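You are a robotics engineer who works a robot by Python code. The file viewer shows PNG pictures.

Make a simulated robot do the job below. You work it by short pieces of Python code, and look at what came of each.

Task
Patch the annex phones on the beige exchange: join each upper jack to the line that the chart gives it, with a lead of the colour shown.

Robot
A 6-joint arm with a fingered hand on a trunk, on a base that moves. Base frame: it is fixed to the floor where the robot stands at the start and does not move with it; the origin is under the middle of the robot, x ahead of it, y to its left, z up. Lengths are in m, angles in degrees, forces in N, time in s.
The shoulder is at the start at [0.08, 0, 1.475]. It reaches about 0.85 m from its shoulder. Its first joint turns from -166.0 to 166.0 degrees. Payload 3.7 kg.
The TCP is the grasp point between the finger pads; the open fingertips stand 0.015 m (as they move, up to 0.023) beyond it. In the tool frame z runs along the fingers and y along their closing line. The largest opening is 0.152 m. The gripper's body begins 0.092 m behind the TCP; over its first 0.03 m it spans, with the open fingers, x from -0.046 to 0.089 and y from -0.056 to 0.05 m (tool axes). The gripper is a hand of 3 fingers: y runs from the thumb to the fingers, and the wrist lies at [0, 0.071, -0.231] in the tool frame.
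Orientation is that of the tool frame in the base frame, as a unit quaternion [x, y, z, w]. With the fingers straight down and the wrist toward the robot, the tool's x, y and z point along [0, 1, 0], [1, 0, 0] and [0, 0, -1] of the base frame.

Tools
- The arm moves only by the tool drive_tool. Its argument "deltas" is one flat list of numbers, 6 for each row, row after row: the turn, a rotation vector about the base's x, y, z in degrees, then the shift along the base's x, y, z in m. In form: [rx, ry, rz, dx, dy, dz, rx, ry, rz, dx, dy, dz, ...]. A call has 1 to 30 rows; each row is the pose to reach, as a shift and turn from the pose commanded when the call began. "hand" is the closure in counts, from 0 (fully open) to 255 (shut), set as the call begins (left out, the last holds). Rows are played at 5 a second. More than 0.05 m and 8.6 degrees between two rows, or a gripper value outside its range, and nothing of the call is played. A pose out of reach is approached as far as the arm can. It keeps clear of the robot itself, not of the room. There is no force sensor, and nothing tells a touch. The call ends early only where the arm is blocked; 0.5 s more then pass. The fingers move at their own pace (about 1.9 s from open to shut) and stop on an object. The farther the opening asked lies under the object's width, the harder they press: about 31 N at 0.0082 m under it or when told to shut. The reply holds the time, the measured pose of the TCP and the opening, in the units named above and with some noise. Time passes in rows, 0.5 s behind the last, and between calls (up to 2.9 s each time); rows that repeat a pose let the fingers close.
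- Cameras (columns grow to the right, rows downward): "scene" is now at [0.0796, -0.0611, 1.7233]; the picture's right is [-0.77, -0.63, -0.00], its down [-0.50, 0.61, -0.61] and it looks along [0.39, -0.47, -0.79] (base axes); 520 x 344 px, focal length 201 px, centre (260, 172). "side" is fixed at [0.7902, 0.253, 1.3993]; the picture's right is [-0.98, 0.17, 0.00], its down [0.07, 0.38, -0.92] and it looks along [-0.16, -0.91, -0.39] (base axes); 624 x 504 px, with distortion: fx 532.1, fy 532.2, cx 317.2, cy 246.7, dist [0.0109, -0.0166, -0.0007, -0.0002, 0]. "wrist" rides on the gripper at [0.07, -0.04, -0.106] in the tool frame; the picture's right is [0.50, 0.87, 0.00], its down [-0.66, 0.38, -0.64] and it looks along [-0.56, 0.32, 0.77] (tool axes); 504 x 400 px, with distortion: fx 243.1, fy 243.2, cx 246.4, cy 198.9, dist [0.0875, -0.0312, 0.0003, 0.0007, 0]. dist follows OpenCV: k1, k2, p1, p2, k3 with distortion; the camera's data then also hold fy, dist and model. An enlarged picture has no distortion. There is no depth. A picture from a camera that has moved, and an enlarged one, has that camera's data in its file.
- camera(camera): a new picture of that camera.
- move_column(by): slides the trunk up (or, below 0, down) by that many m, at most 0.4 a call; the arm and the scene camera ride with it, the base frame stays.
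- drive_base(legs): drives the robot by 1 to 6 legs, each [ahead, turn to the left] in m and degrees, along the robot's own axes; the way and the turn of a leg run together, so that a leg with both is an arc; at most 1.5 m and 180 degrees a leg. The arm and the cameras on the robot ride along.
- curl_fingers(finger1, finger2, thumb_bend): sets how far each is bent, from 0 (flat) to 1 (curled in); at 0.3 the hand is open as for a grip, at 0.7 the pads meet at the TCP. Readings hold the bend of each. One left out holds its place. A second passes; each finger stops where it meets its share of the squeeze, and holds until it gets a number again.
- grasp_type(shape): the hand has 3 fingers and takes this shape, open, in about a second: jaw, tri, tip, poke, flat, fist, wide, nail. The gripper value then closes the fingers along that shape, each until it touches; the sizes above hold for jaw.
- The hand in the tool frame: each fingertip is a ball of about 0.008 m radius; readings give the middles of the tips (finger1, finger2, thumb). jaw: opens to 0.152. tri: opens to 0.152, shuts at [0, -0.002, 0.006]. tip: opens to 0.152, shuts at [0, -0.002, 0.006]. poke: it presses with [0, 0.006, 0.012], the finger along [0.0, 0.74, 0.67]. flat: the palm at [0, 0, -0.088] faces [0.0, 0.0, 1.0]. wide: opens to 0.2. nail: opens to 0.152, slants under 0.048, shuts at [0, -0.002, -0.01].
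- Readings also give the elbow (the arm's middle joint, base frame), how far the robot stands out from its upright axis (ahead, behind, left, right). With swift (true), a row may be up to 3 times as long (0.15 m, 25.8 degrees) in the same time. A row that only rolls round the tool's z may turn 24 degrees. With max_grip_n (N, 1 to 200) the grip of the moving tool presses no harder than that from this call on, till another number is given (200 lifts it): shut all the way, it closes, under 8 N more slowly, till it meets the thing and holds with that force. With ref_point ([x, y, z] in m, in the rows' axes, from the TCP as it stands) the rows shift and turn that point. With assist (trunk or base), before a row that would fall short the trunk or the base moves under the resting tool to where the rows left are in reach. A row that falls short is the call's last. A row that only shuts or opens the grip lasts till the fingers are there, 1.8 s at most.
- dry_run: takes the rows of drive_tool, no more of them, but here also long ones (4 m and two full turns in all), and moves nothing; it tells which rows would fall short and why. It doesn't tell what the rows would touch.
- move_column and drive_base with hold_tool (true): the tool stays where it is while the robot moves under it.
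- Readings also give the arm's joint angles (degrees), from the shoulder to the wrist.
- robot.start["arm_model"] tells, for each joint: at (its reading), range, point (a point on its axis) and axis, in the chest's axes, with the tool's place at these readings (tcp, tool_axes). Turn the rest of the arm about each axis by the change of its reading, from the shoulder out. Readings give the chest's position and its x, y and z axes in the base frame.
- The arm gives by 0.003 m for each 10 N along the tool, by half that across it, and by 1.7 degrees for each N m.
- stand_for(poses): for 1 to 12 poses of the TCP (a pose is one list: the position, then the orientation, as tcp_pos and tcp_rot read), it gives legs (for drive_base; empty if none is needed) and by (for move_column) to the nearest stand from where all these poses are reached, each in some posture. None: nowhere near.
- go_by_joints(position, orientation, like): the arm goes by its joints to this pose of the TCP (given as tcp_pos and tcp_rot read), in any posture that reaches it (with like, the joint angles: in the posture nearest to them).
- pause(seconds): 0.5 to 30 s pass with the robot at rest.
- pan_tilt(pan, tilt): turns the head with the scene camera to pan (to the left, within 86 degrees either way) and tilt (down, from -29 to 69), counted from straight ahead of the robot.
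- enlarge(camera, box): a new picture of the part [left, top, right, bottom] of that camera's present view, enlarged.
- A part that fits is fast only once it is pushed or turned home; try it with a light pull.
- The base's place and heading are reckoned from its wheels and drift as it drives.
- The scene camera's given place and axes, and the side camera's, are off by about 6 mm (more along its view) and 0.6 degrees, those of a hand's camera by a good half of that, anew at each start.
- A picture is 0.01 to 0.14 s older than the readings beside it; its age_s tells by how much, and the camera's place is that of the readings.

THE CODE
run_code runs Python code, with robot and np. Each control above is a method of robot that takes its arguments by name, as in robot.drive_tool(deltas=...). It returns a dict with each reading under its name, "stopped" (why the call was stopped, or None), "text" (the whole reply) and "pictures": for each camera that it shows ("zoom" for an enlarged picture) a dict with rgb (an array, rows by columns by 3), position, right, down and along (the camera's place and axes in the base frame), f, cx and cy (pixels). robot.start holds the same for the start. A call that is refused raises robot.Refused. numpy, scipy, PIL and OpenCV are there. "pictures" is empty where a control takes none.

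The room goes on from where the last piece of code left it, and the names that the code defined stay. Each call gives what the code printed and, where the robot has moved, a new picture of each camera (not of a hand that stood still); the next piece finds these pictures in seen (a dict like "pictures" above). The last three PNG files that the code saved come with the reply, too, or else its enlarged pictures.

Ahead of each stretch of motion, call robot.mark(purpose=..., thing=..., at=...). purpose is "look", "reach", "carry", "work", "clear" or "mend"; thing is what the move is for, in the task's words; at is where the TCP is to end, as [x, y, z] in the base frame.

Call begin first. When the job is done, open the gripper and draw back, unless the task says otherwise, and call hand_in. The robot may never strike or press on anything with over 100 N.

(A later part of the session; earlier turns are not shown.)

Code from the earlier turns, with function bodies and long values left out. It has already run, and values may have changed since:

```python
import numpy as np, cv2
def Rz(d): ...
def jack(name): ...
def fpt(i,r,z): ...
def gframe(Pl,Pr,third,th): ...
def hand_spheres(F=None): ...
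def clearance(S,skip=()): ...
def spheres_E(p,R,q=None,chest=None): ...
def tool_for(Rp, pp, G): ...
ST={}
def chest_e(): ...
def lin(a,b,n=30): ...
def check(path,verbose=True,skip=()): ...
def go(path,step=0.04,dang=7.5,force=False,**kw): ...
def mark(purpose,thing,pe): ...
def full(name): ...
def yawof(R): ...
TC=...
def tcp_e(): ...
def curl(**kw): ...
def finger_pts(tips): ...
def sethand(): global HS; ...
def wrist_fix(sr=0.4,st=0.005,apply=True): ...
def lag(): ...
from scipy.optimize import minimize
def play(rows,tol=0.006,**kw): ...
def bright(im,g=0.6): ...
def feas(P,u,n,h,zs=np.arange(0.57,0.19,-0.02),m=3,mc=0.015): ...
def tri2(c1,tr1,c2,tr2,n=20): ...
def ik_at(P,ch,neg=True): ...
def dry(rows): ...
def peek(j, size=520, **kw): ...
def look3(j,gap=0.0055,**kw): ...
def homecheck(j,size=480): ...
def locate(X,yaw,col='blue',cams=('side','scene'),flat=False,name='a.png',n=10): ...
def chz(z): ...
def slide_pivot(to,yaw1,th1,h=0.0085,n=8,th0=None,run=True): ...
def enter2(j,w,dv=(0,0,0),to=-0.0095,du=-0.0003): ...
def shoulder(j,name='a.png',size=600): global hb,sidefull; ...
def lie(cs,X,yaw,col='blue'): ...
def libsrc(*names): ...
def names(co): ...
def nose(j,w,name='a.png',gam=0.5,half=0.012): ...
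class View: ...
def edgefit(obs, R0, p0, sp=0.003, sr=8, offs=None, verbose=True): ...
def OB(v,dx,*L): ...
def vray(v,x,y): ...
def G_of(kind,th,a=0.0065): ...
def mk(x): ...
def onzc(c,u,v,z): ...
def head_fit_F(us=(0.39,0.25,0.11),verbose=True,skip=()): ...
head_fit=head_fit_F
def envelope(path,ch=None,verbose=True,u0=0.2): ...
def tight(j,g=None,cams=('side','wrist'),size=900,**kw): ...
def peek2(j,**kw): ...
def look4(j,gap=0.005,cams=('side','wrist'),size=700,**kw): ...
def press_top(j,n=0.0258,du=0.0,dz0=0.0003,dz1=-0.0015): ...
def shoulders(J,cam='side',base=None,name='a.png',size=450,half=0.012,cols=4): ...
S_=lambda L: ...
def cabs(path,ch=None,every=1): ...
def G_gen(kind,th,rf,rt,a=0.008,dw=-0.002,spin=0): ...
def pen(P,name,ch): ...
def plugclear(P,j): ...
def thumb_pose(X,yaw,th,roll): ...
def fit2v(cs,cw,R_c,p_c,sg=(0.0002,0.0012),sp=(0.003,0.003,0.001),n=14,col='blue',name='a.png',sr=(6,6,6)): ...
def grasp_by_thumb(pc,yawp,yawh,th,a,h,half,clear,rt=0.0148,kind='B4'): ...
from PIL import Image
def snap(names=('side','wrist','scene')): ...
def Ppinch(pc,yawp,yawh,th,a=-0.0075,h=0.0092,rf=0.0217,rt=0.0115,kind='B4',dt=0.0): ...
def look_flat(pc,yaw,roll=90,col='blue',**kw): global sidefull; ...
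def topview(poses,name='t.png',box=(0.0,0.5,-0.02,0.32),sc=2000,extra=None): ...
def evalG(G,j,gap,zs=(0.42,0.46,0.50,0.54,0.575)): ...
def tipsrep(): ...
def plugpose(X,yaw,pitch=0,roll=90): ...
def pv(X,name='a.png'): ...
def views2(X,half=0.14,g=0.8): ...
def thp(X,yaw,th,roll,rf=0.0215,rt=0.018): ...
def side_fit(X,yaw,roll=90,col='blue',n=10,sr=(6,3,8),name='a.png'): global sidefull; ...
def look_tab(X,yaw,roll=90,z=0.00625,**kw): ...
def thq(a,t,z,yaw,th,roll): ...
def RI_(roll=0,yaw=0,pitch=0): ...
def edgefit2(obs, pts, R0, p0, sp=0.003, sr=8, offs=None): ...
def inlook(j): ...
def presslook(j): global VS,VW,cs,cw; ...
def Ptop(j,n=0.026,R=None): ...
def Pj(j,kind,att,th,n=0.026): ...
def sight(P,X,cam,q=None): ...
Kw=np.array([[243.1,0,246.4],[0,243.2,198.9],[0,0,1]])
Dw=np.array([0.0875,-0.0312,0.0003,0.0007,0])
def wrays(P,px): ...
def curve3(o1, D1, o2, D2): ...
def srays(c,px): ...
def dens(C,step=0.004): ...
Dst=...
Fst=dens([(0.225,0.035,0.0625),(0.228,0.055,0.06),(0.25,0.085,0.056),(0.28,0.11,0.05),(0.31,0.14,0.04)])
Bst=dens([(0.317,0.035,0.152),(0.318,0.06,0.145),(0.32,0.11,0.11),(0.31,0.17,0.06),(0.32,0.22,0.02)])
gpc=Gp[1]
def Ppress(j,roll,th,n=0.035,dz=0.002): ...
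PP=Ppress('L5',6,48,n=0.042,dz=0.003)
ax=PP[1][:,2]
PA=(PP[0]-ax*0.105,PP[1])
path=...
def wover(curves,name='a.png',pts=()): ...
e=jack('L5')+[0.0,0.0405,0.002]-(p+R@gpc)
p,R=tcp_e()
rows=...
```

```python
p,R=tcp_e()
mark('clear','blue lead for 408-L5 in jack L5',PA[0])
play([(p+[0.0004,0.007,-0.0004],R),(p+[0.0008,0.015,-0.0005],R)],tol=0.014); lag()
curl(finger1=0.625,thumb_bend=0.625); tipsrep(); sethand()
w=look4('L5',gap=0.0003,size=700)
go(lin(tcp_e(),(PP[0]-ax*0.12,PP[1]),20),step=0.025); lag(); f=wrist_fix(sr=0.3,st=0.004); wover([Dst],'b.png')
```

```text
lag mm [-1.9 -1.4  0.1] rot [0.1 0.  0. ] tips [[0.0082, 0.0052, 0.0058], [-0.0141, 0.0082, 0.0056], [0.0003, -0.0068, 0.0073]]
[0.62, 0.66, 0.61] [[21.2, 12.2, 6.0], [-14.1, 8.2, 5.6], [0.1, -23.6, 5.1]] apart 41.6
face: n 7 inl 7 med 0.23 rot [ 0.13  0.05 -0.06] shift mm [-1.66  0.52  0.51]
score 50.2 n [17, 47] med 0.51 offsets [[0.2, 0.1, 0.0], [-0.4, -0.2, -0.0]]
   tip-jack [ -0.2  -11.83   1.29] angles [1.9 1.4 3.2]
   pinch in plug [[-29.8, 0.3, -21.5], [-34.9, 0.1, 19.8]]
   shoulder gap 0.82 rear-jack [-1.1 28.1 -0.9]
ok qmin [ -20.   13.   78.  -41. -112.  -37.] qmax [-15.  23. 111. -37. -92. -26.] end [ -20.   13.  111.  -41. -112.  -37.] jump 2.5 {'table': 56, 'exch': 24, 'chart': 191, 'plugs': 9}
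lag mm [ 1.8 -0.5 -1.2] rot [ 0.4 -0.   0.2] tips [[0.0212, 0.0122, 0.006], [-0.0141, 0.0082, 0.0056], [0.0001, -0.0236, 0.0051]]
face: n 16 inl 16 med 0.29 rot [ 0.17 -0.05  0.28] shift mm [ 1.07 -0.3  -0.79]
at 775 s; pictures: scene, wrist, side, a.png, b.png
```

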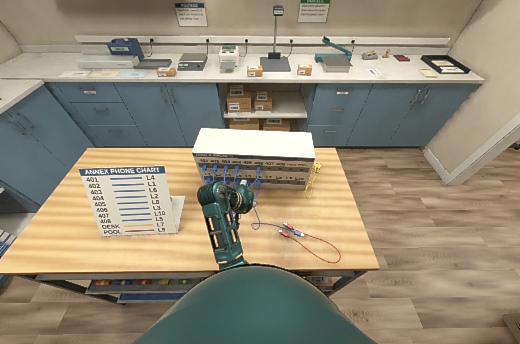

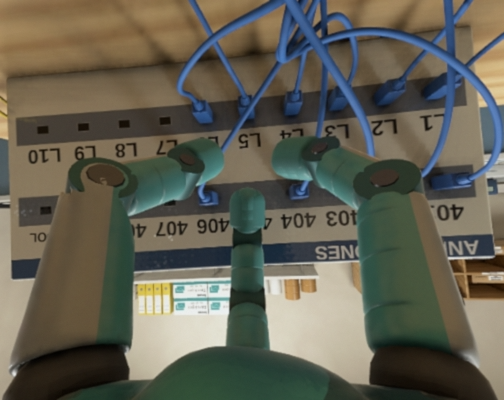

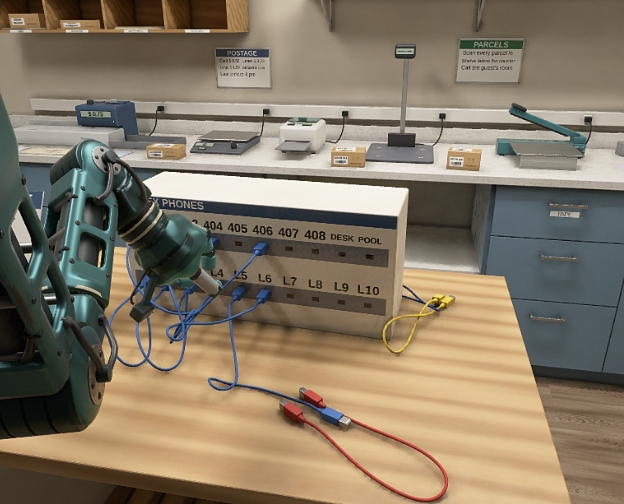

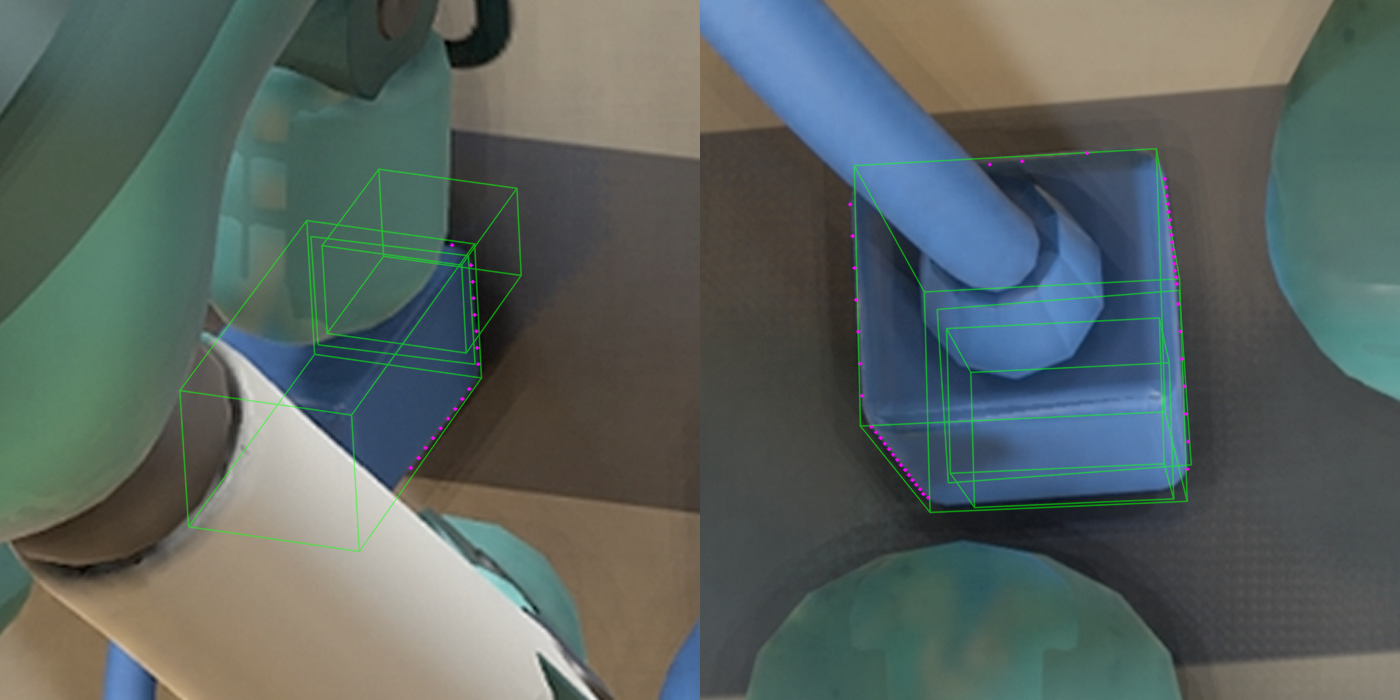

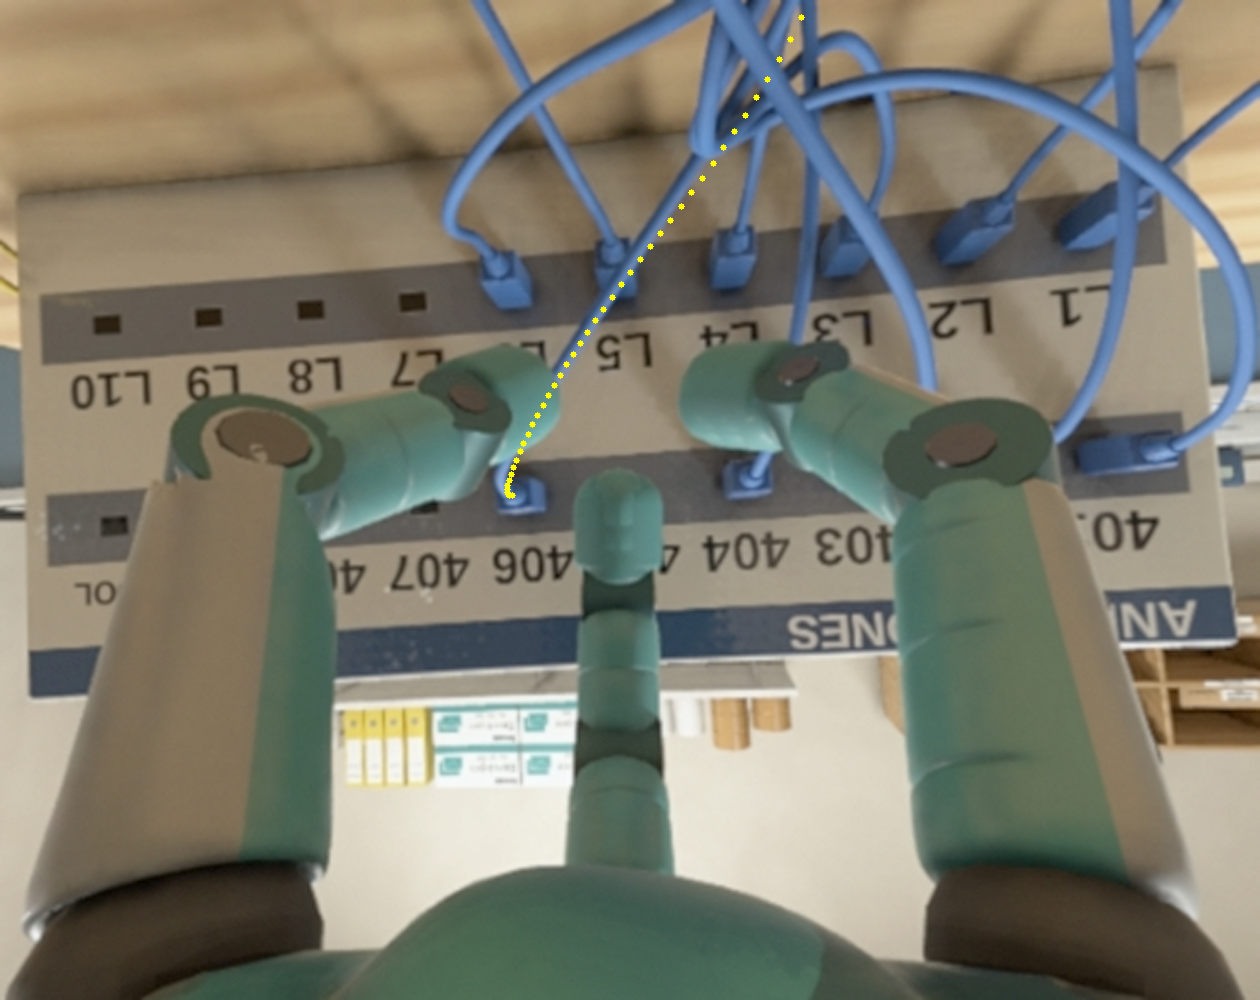

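```python
sidefull=full('side')
shoulders(['L6','L5','L4','406'],cam='side',base=sidefull,name='a.png')
shoulders(['L6','L5','L4','L3','L2','L1','404','401'],cam='wrist',name='b.png')
```

```text
at 775 s; pictures: a.png, b.png
```

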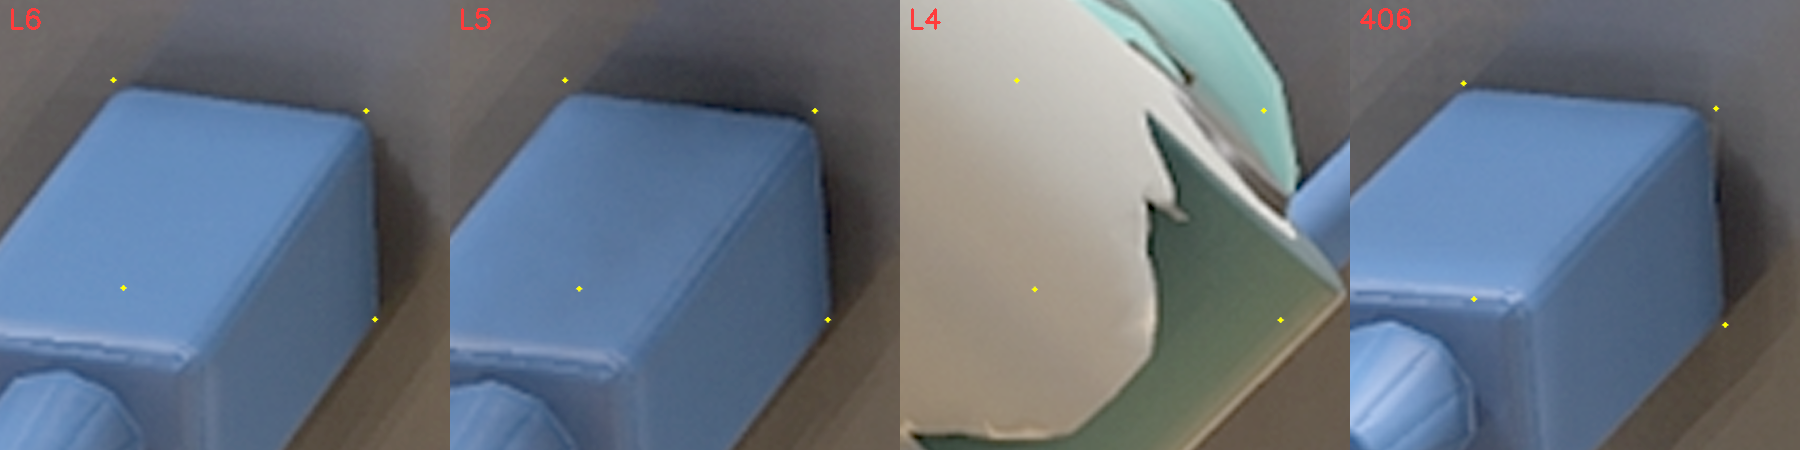

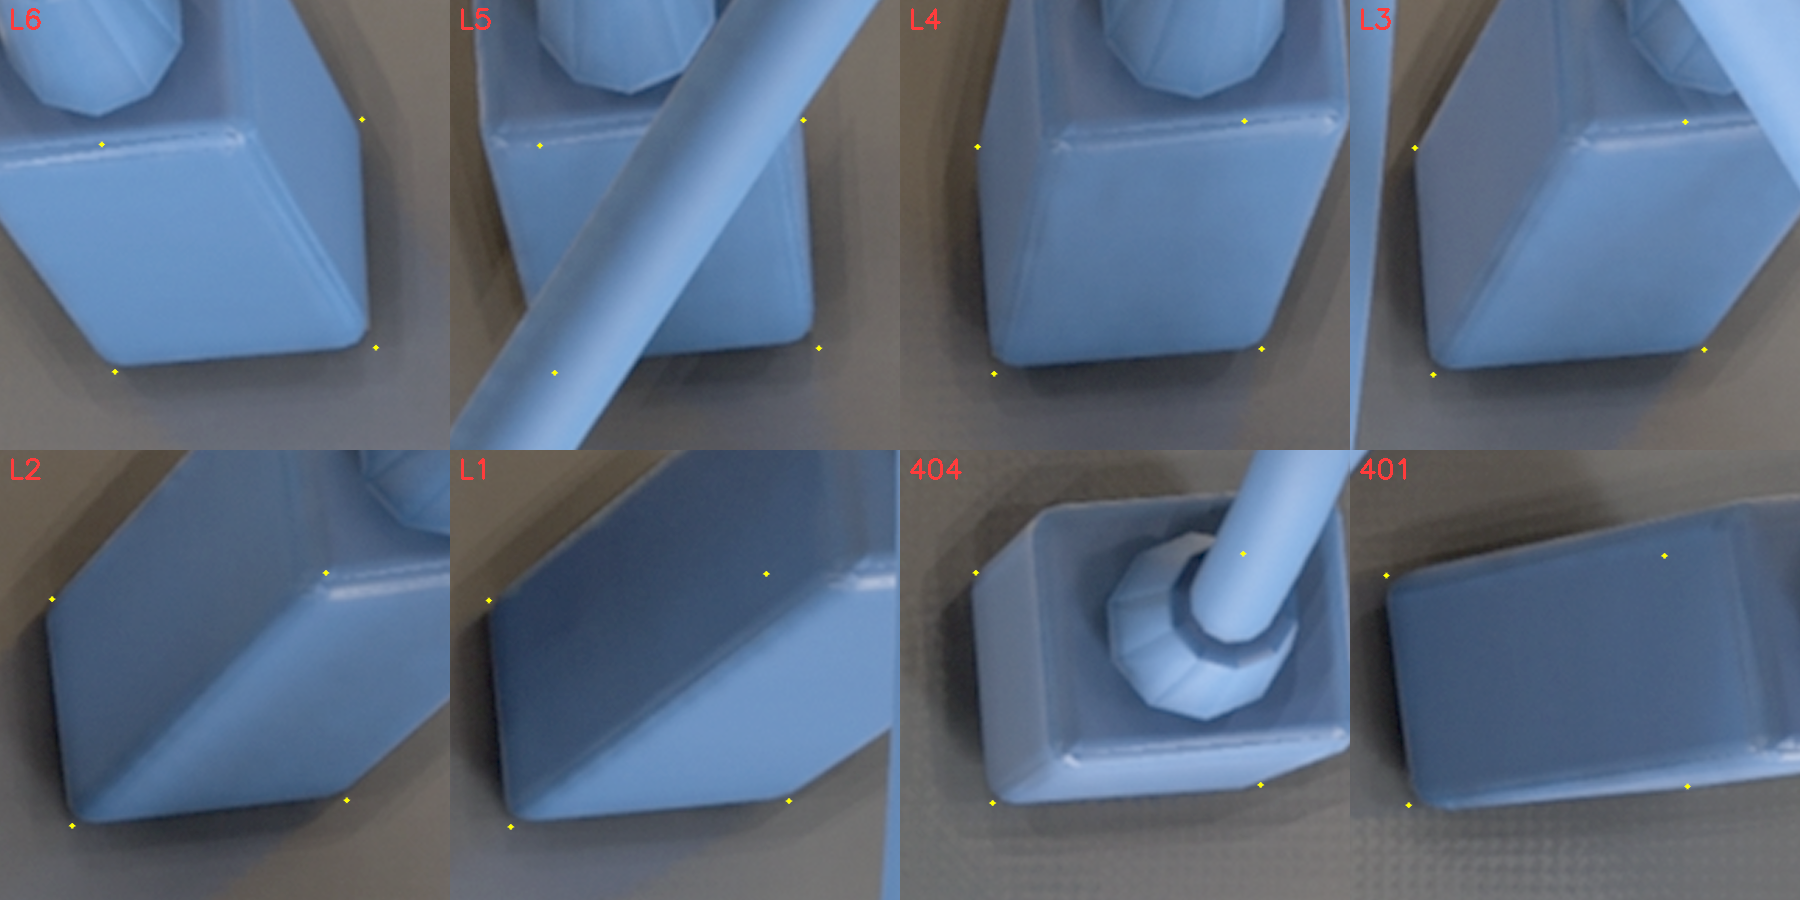

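```python
b,fh=head_fit(); hb=b.moved(*fh)
c,c2=views2(np.array([-0.03,-0.06,0.01]),0.13)
ylw=[locate(X,-120,col='yellow',name=n) for X,n in (((-0.088,-0.158),None),((-0.07,-0.168),'c.png'))]
```

```text
face: n 82 inl 82 med 0.24 rot [-0.08 -0.09  0.15] shift mm [0.07 5.35 1.9 ]
Traceback (most recent call last):
  File "code524", line 3, in <module>
    ylw=[locate(X,-120,col='yellow',name=n) for X,n in (((-0.088,-0.158),None),((-0.07,-0.168),'c.png'))]
         ~~~~~~^^^^^^^^^^^^^^^^^^^^^^^^^^^^
  File "code254", line 6, in locate
    if 'side' in cams: cs.append(zat('side',X,0.03,sidefull)); sg.append(0.0003)
                                 ~~~^^^^^^^^^^^^^^^^^^^^^^^^
  File "code20", line 16, in zat
    c=base or full(name); u,v=c.proj(np.array(X,float))[0]; H,W=c.rgb.shape[:2]
                              ~~~~~~^^^^^^^^^^^^^^^^^^^
ValueError: operands could not be broadcast together with shapes (1,2) (3,)
at 775 s; pictures: a.png, b.png
```

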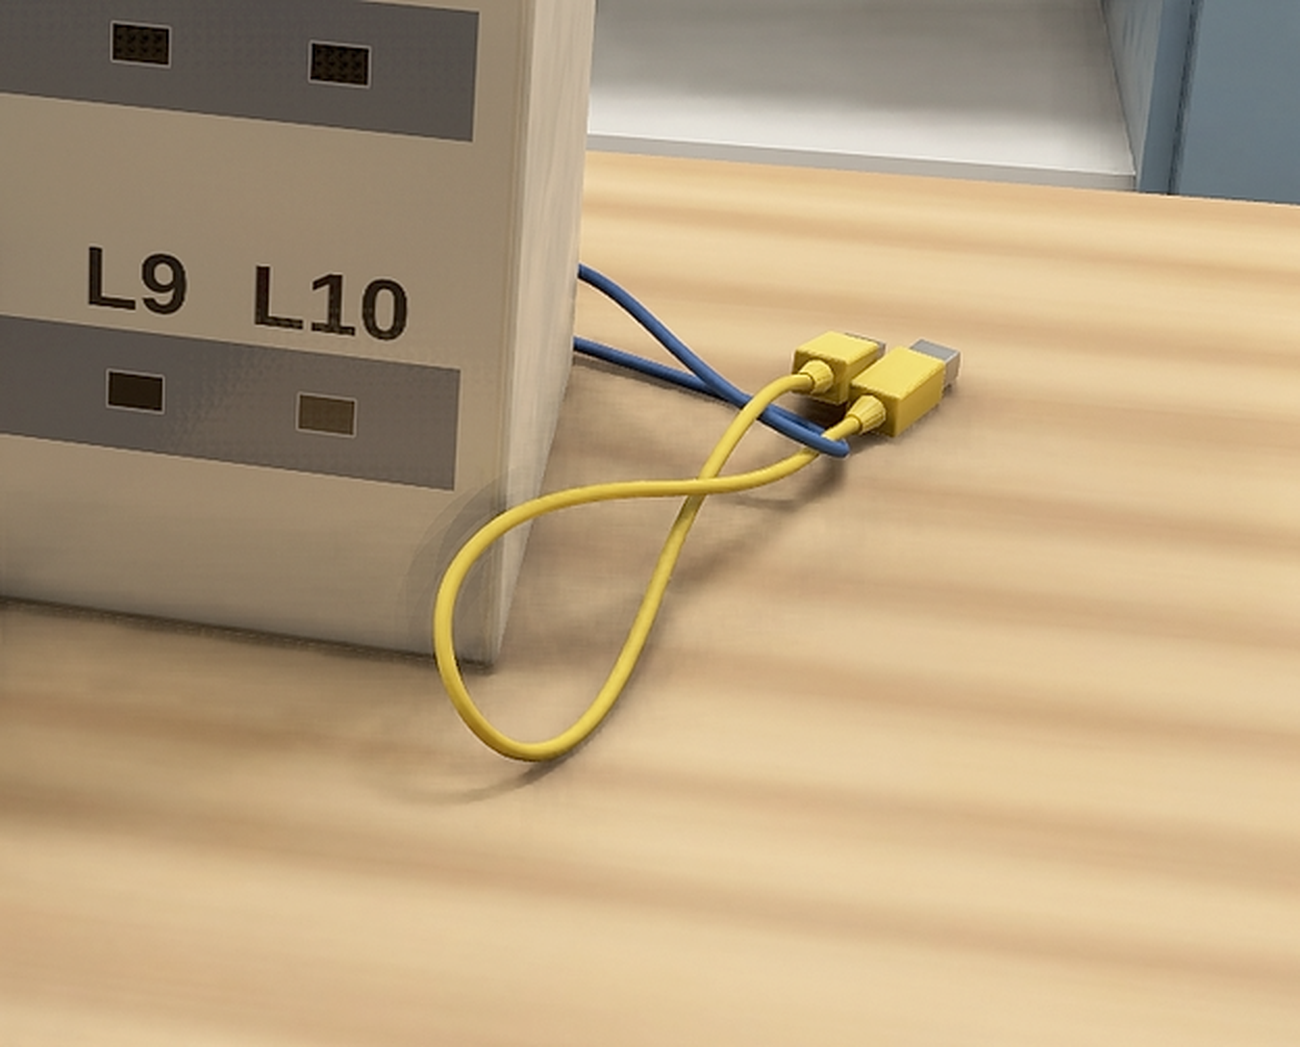

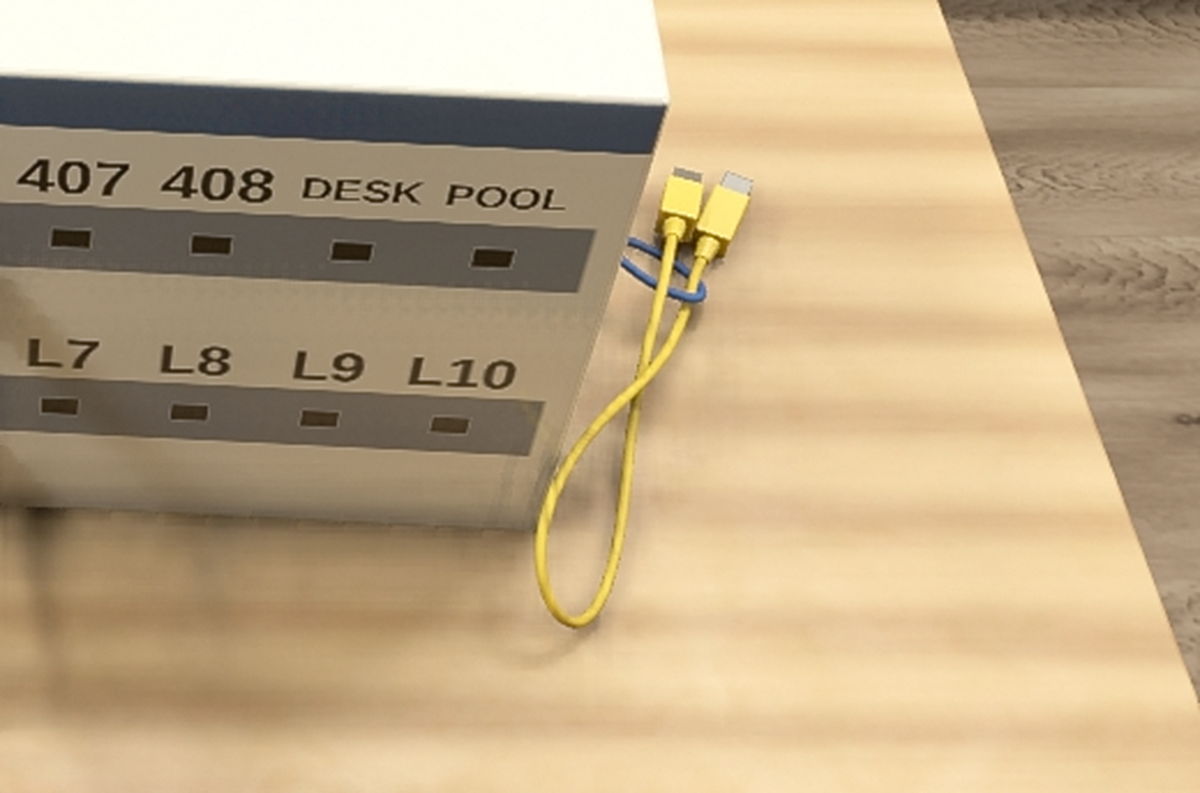

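```python
Y1=locate(np.array([-0.088,-0.158,0.007]),-115,col='yellow',name='a.png')
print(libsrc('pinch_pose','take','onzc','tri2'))
X2=tri2 if False else None
def feas2(P,u,n,h,zs=np.arange(0.57,0.19,-0.02),m=3,mc=0.012):
    c=clearance(spheres_E(*P,None,chest_e()))
    return feas(P,u,n,h,zs,m,mc)+'(%d)'%round(1e3*c['exch'])
for kind in ('B4','B3'):
  for X,yaw in [(Y1[1],yawof(Y1[0])),(np.array([-0.07,-0.16,0.007]),-105)]:
    for th in (42,48,55):
        P=Ppinch(X,yaw,yaw,th,kind=kind)
        print(kind,X.round(3),round(yaw),th,[feas2(P,*s) for s in [(-0.521,0.007,4),(-0.53,0.2,0),(-0.51,-0.17,4),(0.192,0.675,-86.8),(-0.25,0.62,-80)]])
```

```text
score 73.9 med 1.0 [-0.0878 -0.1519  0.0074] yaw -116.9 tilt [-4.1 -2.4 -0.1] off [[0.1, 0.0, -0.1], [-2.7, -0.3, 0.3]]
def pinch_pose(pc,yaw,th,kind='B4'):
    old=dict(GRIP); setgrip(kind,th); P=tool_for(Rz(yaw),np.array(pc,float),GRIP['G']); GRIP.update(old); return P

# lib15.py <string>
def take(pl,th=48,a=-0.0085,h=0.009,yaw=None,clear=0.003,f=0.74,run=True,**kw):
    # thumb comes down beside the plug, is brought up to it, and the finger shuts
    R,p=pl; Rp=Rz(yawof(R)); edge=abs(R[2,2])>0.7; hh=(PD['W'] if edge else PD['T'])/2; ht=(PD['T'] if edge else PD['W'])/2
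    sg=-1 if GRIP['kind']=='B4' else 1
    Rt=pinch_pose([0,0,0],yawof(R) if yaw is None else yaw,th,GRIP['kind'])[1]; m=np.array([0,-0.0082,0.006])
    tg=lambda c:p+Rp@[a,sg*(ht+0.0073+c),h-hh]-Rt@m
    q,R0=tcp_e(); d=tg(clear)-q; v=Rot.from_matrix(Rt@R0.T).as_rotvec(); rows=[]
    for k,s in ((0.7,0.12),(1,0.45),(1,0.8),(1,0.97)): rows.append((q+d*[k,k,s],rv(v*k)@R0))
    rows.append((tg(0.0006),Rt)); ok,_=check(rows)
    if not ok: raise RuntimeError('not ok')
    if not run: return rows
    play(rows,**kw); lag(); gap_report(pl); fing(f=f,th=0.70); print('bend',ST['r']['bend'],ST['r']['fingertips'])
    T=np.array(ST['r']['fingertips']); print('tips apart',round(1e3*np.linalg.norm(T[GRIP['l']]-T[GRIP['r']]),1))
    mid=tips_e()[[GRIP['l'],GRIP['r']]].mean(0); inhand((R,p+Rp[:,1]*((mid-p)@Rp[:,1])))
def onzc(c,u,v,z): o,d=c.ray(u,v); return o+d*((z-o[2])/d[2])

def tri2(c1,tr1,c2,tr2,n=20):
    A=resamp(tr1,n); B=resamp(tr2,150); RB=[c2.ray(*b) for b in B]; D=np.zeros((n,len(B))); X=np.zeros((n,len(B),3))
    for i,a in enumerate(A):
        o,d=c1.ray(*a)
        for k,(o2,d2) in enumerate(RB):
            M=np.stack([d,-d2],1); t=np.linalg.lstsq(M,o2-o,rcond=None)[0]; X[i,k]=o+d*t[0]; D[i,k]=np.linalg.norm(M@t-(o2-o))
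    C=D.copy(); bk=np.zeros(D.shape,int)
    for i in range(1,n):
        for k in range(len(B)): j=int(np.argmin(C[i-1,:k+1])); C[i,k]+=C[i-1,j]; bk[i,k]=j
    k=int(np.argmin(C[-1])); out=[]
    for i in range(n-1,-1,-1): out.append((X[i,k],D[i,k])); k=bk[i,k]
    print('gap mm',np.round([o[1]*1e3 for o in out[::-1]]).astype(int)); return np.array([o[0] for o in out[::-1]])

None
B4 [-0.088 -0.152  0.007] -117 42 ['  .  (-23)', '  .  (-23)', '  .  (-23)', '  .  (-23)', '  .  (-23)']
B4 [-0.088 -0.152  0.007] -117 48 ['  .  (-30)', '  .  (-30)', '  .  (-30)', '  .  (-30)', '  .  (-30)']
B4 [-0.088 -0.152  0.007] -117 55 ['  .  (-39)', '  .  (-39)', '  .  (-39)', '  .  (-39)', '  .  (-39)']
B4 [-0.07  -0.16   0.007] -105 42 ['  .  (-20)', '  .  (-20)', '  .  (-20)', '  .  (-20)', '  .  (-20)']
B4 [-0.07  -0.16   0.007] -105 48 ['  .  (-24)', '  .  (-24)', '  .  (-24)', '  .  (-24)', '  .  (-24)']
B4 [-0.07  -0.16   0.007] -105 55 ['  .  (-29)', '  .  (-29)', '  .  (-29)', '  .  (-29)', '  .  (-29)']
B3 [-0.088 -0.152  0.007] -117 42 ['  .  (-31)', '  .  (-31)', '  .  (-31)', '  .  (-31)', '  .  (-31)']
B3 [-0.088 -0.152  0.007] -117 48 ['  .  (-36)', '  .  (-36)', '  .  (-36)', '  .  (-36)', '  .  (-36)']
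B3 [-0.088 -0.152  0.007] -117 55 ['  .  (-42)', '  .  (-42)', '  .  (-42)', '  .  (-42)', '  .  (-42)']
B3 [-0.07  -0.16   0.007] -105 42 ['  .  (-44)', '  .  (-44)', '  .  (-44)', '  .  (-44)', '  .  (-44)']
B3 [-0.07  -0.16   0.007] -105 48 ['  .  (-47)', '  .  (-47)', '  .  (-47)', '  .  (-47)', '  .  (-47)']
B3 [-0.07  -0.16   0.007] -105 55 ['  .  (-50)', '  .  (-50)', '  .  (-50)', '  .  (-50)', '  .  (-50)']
at 775 s; pictures: a.png
```

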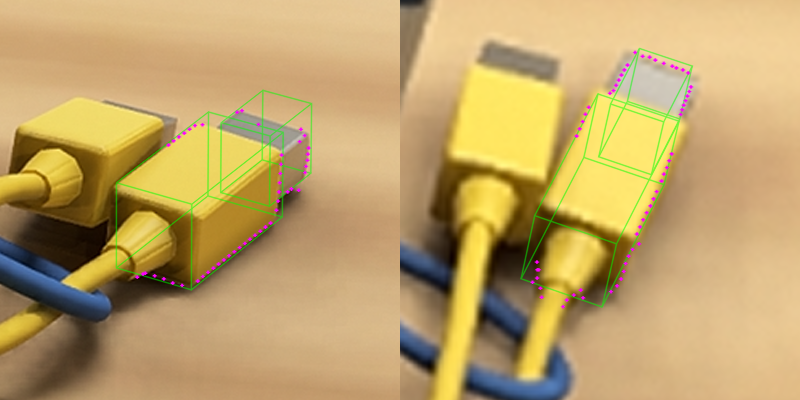

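```python
Y1=locate(np.array([-0.088,-0.154,0.006]),-117,col='yellow',flat=True,name=None)
c,c2=views2(np.array([0.08,0.2,0.01]),0.12)
R1=locate(np.array([0.104,0.227,0.006]),-31,col='red',flat=True,name=None)
R2=locate(np.array([0.084,0.193,0.006]),-31,col='red',flat=True,name=None)
E2=locate(np.array([0.05,0.225,0.008]),155,col='blue',flat=True,name=None)
Rc,tc=chest_e(); zs=np.arange(0.57,0.25,-0.02)
for X in [(-0.12,0.0),(-0.12,0.1),(-0.05,0.08),(-0.05,0.18),(0.05,0.1),(0.05,0.2),(0.15,0.1),(0.15,0.2),(0.22,0.22)]:
    print(X,' '.join('%d:%s'%(y,feas2(Ppinch(np.array(X),y,y,48),tc[0],tc[1],-86.8,zs)) for y in (-180,-160,-135,-110,-85,-60,-30,0)))
```

```text
score 106.1 med 0.6 [-0.087  -0.1518  0.0066] yaw -115.5 tilt [90.7 -0.5  0.5] off [[0.0, -0.0, -0.1], [-1.4, 1.6, -0.6]]
score 80.5 med 1.28 [0.1057 0.2241 0.0056] yaw -31.8 tilt [81.5  1.1 -0.9] off [[-0.0, 0.0, 0.2], [0.7, -1.1, 0.0]]
score 96.8 med 1.26 [0.0855 0.1916 0.0064] yaw -23.3 tilt [98.5 -6.2  7.2] off [[0.0, 0.0, 0.0], [-0.6, -1.1, -1.4]]
score 144.5 med 0.61 [0.0503 0.2203 0.0067] yaw 161.1 tilt [88.1  0.9 -0.9] off [[0.0, -0.0, -0.1], [-0.9, 1.6, 0.5]]
(-0.12, 0.0) -180:  .  (-52) -160:  .  (-14) -135:27-45(40) -110:27-51(59) -85:27-49(86) -60:27-41(102) -30:  .  (110) 0:  .  (104)
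(-0.12, 0.1) -180:  .  (39) -160:43-53(85) -135:37-57(107) -110:33-57(130) -85:31-57(144) -60:27-55(145) -30:27-41(139) 0:  .  (135)
(-0.05, 0.08) -180:  .  (19) -160:45-53(46) -135:41-57(67) -110:35-57(80) -85:33-57(84) -60:31-57(80) -30:27-49(74) 0:  .  (71)
(-0.05, 0.18) -180:53-57(119) -160:51-57(146) -135:45-57(166) -110:37-57(177) -85:33-57(173) -60:29-57(169) -30:27-57(165) 0:27-37(156)
(0.05, 0.1) -180:  .  (39) -160:51-57(66) -135:47-57(86) -110:39-57(88) -85:35-57(83) -60:33-57(79) -30:33-57(75) 0:27-45(43)
(0.05, 0.2) -180:57-57(139) -160:57-57(166) -135:51-57(186) -110:41-57(188) -85:35-57(183) -60:33-57(179) -30:33-57(175) 0:33-51(142)
(0.15, 0.1) -180:  .  (39) -160:51-55(66) -135:51-57(86) -110:43-57(88) -85:35-57(83) -60:35-57(79) -30:35-57(75) 0:31-55(42)
(0.15, 0.2) -180:57-57(139) -160:  .  (166) -135:55-57(186) -110:47-57(188) -85:39-57(183) -60:35-57(179) -30:35-57(175) 0:35-57(142)
(0.22, 0.22) -180:  .  (159) -160:  .  (186) -135:  .  (206) -110:51-57(208) -85:41-57(203) -60:37-57(199) -30:35-57(195) 0:35-57(162)
at 775 s; pictures: a.png, b.png
```

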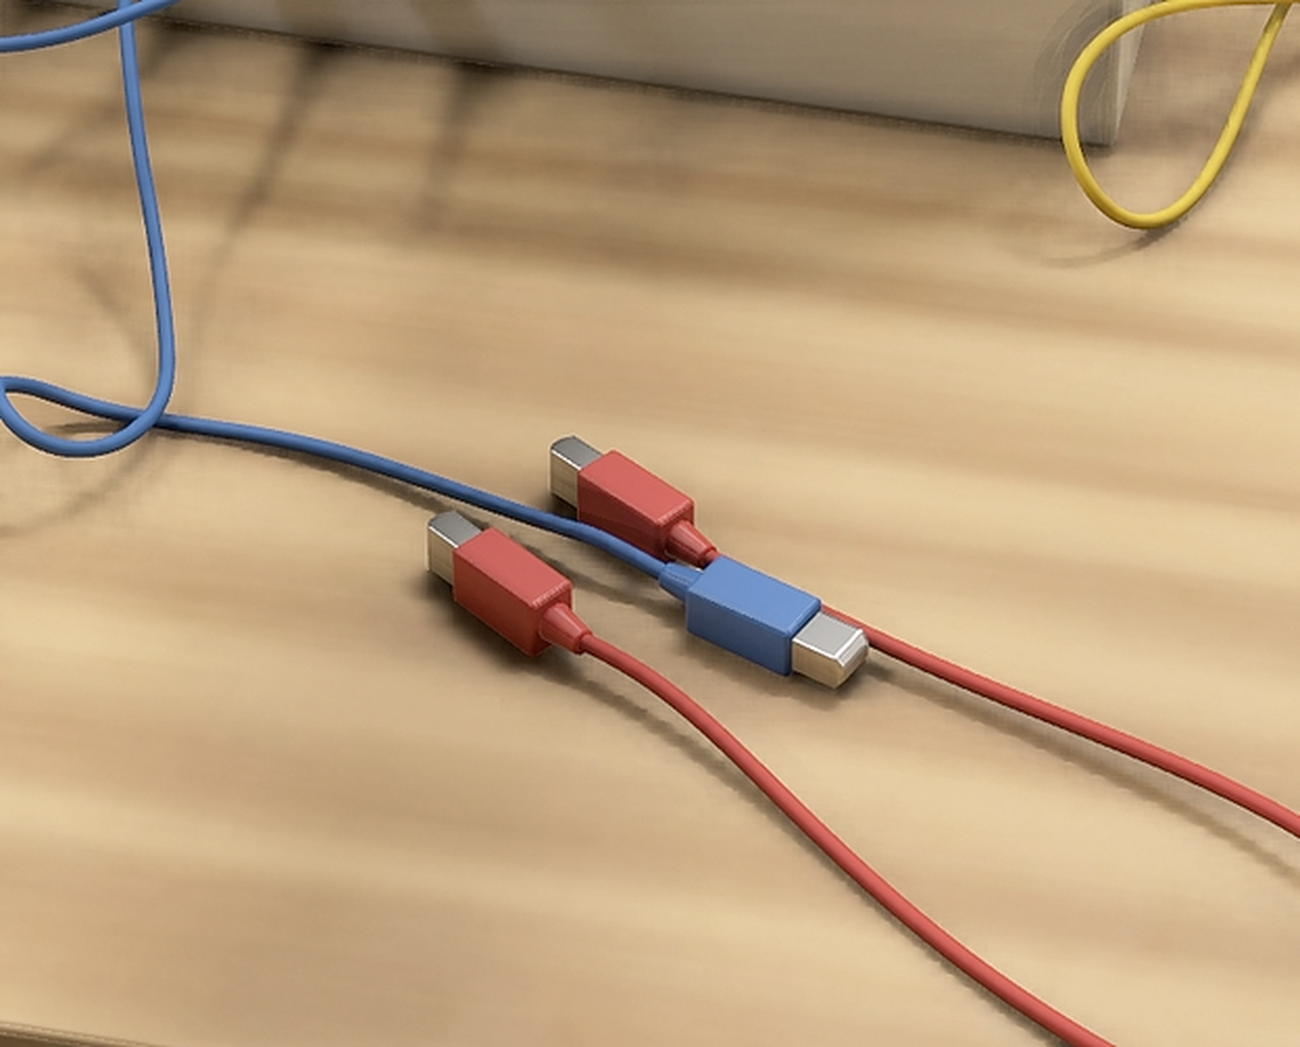

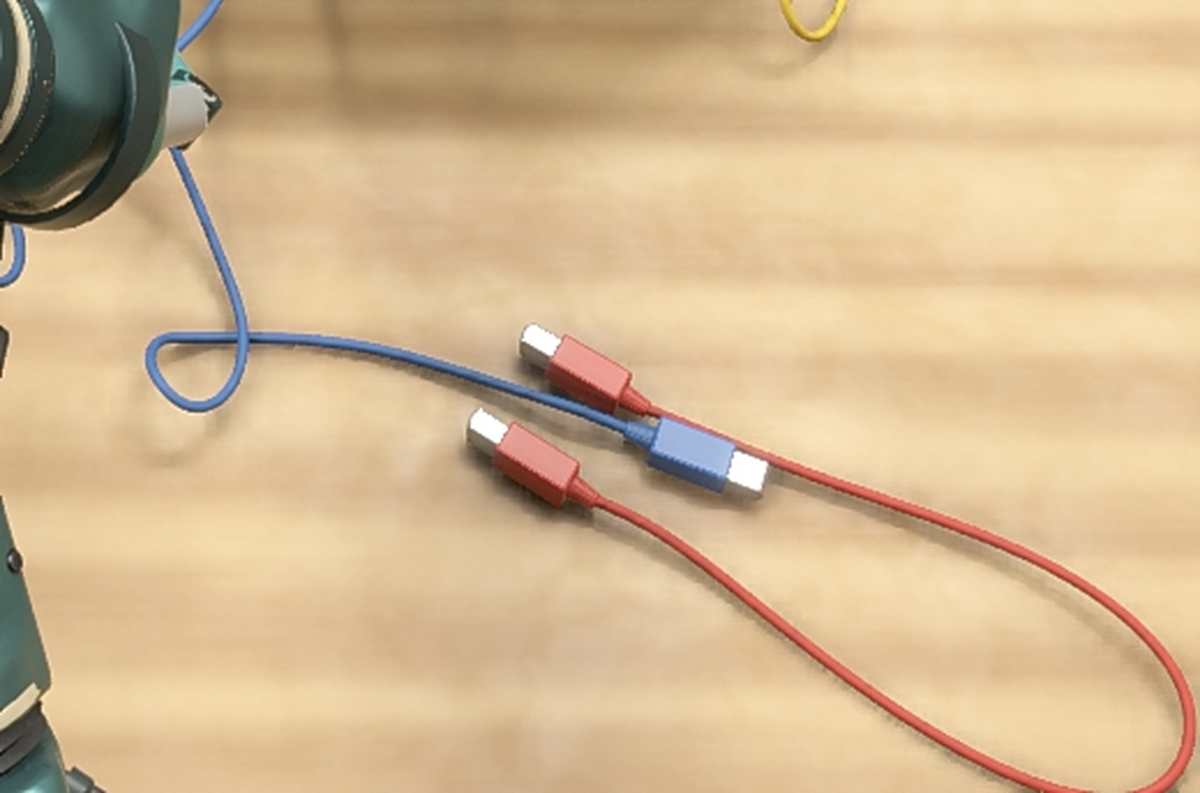

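```python
c,c2=views2(np.array([-0.03,-0.06,0.01]),0.13)
c2=c2.moved(*fh)
s1=c.rgb.shape[1]/1300; s2=c2.rgb.shape[1]/1200
t1=np.array([(810,382),(760,400),(715,465),(680,530),(650,620),(600,715),(540,752),(470,720),(443,630),(470,545),(560,500),(700,487),(790,465),(850,425)])*s1
t2=np.array([(673,237),(662,290),(648,355),(632,420),(624,500),(607,590),(578,623),(548,590),(542,520),(566,465),(610,412),(660,360),(688,305),(705,258)])*s2
Yc=tri2(c,t1,c2,t2,n=24); print((Yc*1e3).round().astype(int).tolist())
print(np.linalg.norm(np.diff(Yc,axis=0),axis=1).sum())
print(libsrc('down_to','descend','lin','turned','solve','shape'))
```

```text
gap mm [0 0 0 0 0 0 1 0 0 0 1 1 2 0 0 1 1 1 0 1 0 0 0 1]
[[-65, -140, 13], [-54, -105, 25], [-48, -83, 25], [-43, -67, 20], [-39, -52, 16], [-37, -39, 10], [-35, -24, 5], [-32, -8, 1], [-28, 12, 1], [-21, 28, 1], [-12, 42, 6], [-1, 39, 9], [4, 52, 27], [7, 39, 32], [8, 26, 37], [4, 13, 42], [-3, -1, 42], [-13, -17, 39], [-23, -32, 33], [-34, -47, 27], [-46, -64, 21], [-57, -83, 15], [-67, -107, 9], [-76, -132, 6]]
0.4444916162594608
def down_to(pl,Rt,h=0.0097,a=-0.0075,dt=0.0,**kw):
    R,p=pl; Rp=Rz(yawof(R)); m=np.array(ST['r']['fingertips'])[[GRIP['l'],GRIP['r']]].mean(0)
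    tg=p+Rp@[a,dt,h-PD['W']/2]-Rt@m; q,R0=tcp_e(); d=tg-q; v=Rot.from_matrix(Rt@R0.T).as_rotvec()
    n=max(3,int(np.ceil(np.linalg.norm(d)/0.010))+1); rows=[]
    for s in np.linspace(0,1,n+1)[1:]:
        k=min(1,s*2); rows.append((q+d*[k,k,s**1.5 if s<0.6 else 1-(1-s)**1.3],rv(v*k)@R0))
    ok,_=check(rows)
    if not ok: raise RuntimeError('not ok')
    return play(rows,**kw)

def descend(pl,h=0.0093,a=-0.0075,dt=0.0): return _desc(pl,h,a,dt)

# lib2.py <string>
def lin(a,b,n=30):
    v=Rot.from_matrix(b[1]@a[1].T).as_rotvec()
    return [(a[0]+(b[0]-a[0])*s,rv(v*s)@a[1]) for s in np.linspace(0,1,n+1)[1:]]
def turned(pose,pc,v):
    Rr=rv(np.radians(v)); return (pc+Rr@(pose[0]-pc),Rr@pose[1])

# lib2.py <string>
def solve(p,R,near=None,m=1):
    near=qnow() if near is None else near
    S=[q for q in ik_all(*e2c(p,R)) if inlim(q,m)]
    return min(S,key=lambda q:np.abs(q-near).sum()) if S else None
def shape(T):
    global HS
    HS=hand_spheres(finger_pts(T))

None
at 775 s; pictures: a.png, b.png
```

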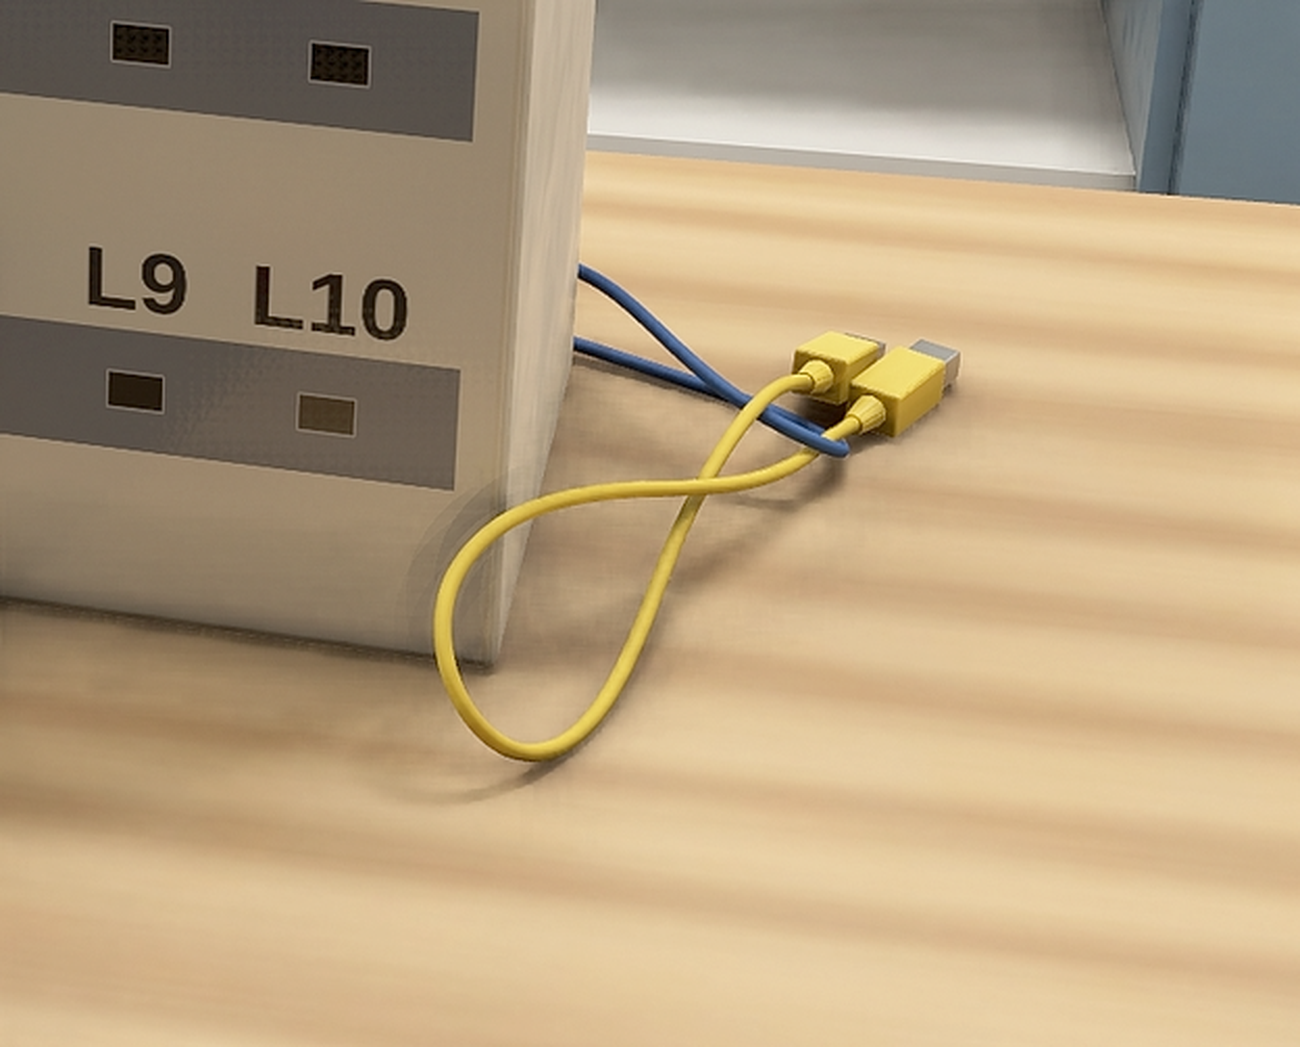

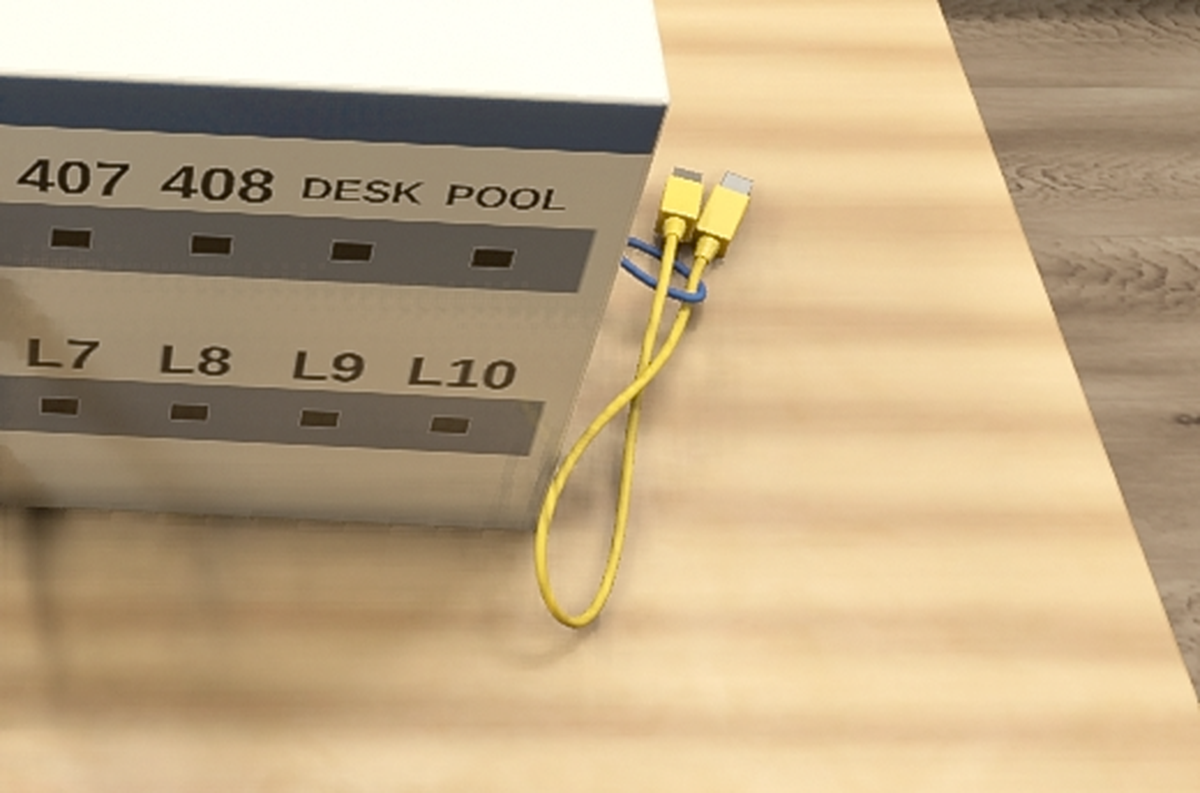

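```python
Yc[11]=[-0.003,0.054,0.015]; Yd=dens(Yc,0.003)
TO=[list(fpt(0,0.024,0.006)),list(fpt(1,0.022,0.006)),list(fpt(2,0.03,0.006))]; TCL=[list(fpt(0,0.0107,0.006)),list(fpt(1,0.0107,0.006)),list(fpt(2,0.0107,0.006))]
HO=hand_spheres(finger_pts(TO)); HC=hand_spheres(finger_pts(TCL))
def Pax(X,yaw,th):
    G=gframe(fpt(0,0.01,0.006),fpt(2,0.01,0.006),1,th); return tool_for(Rz(yaw),np.array(X,float),(G[0],np.array([0,0,0.006])))
def cl(H,P,C): S=H[:,:3]@P[1].T+P[0]; return (np.linalg.norm(S[:,None]-C[None],axis=2)-H[:,3:4]).min()
def exc(H,P): 
    c=clearance(np.c_[H[:,:3]@P[1].T+P[0],H[:,3]]); return c['exch'],c['table']
best=[]
for yaw in (-90,-75,-60,-45):
  for th in (35,47):
    def cost(x):
        P=Pax(x,yaw,th); L=(Yd[len(Yd)//2-5:]-P[0])@P[1]; k=np.argmin(np.hypot(L[:,0],L[:,1]+0.005)); 
        o=min(cl(HO,(P[0]-P[1][:,2]*s,P[1]),Yd) for s in (0,0.008,0.016,0.024,0.035)); e=exc(HO,P)
        return -min(o,0.008)*1e3+((L[k,2]+0.010)/0.006)**2+(np.hypot(L[k,0],L[k,1]+0.004)/0.003)**2+(max(0,0.008-e[0])/0.002)**2+(max(0,0.005-e[1])/0.002)**2-min(cl(HC,P,Yd),0.003)*1e3
    r=minimize(cost,[0.008,0.034,0.026],method='Nelder-Mead',options=dict(xatol=2e-4,fatol=0.02,initial_simplex=np.array([0.008,0.034,0.026])+np.r_[np.zeros((1,3)),np.eye(3)*0.006]))
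    P=Pax(r.x,yaw,th); print(yaw,th,r.x.round(3),round(r.fun,1),'open',round(1e3*min(cl(HO,(P[0]-P[1][:,2]*s,P[1]),Yd) for s in (0,0.008,0.016,0.024,0.035))),'shut',round(1e3*cl(HC,P,Yd)),(np.array(exc(HO,P))*1e3).round(),feas(P,tc[0],tc[1],-86.8,zs),feas(Pax((0.14,0.175,0.035),yaw,th),tc[0],tc[1],-86.8,zs))
```

```text
-90 35 [0.013 0.037 0.023] 6.2 open -1 shut -3 [7. 7.] 31-57 45-57
-90 47 [0.015 0.03  0.026] 1.6 open 1 shut 0 [7. 7.] 35-57 39-57
-75 35 [0.014 0.036 0.026] -1.8 open 4 shut 1 [ 7. 10.] 31-57 41-57
-75 47 [0.016 0.029 0.028] -6.0 open 6 shut 2 [7. 9.] 35-57 35-57
-60 35 [0.014 0.034 0.026] -7.4 open 6 shut 3 [7. 9.] 31-57 39-57
-60 47 [0.016 0.029 0.026] -10.4 open 8 shut 5 [8. 7.] 33-57 33-57
-45 35 [0.017 0.034 0.021] -10.9 open 8 shut 6 [9. 5.] 29-57 37-57
-45 47 [0.019 0.029 0.024] -11.0 open 8 shut 6 [10.  5.] 31-57 33-57
at 775 s; pictures: none, as the robot has not moved
```

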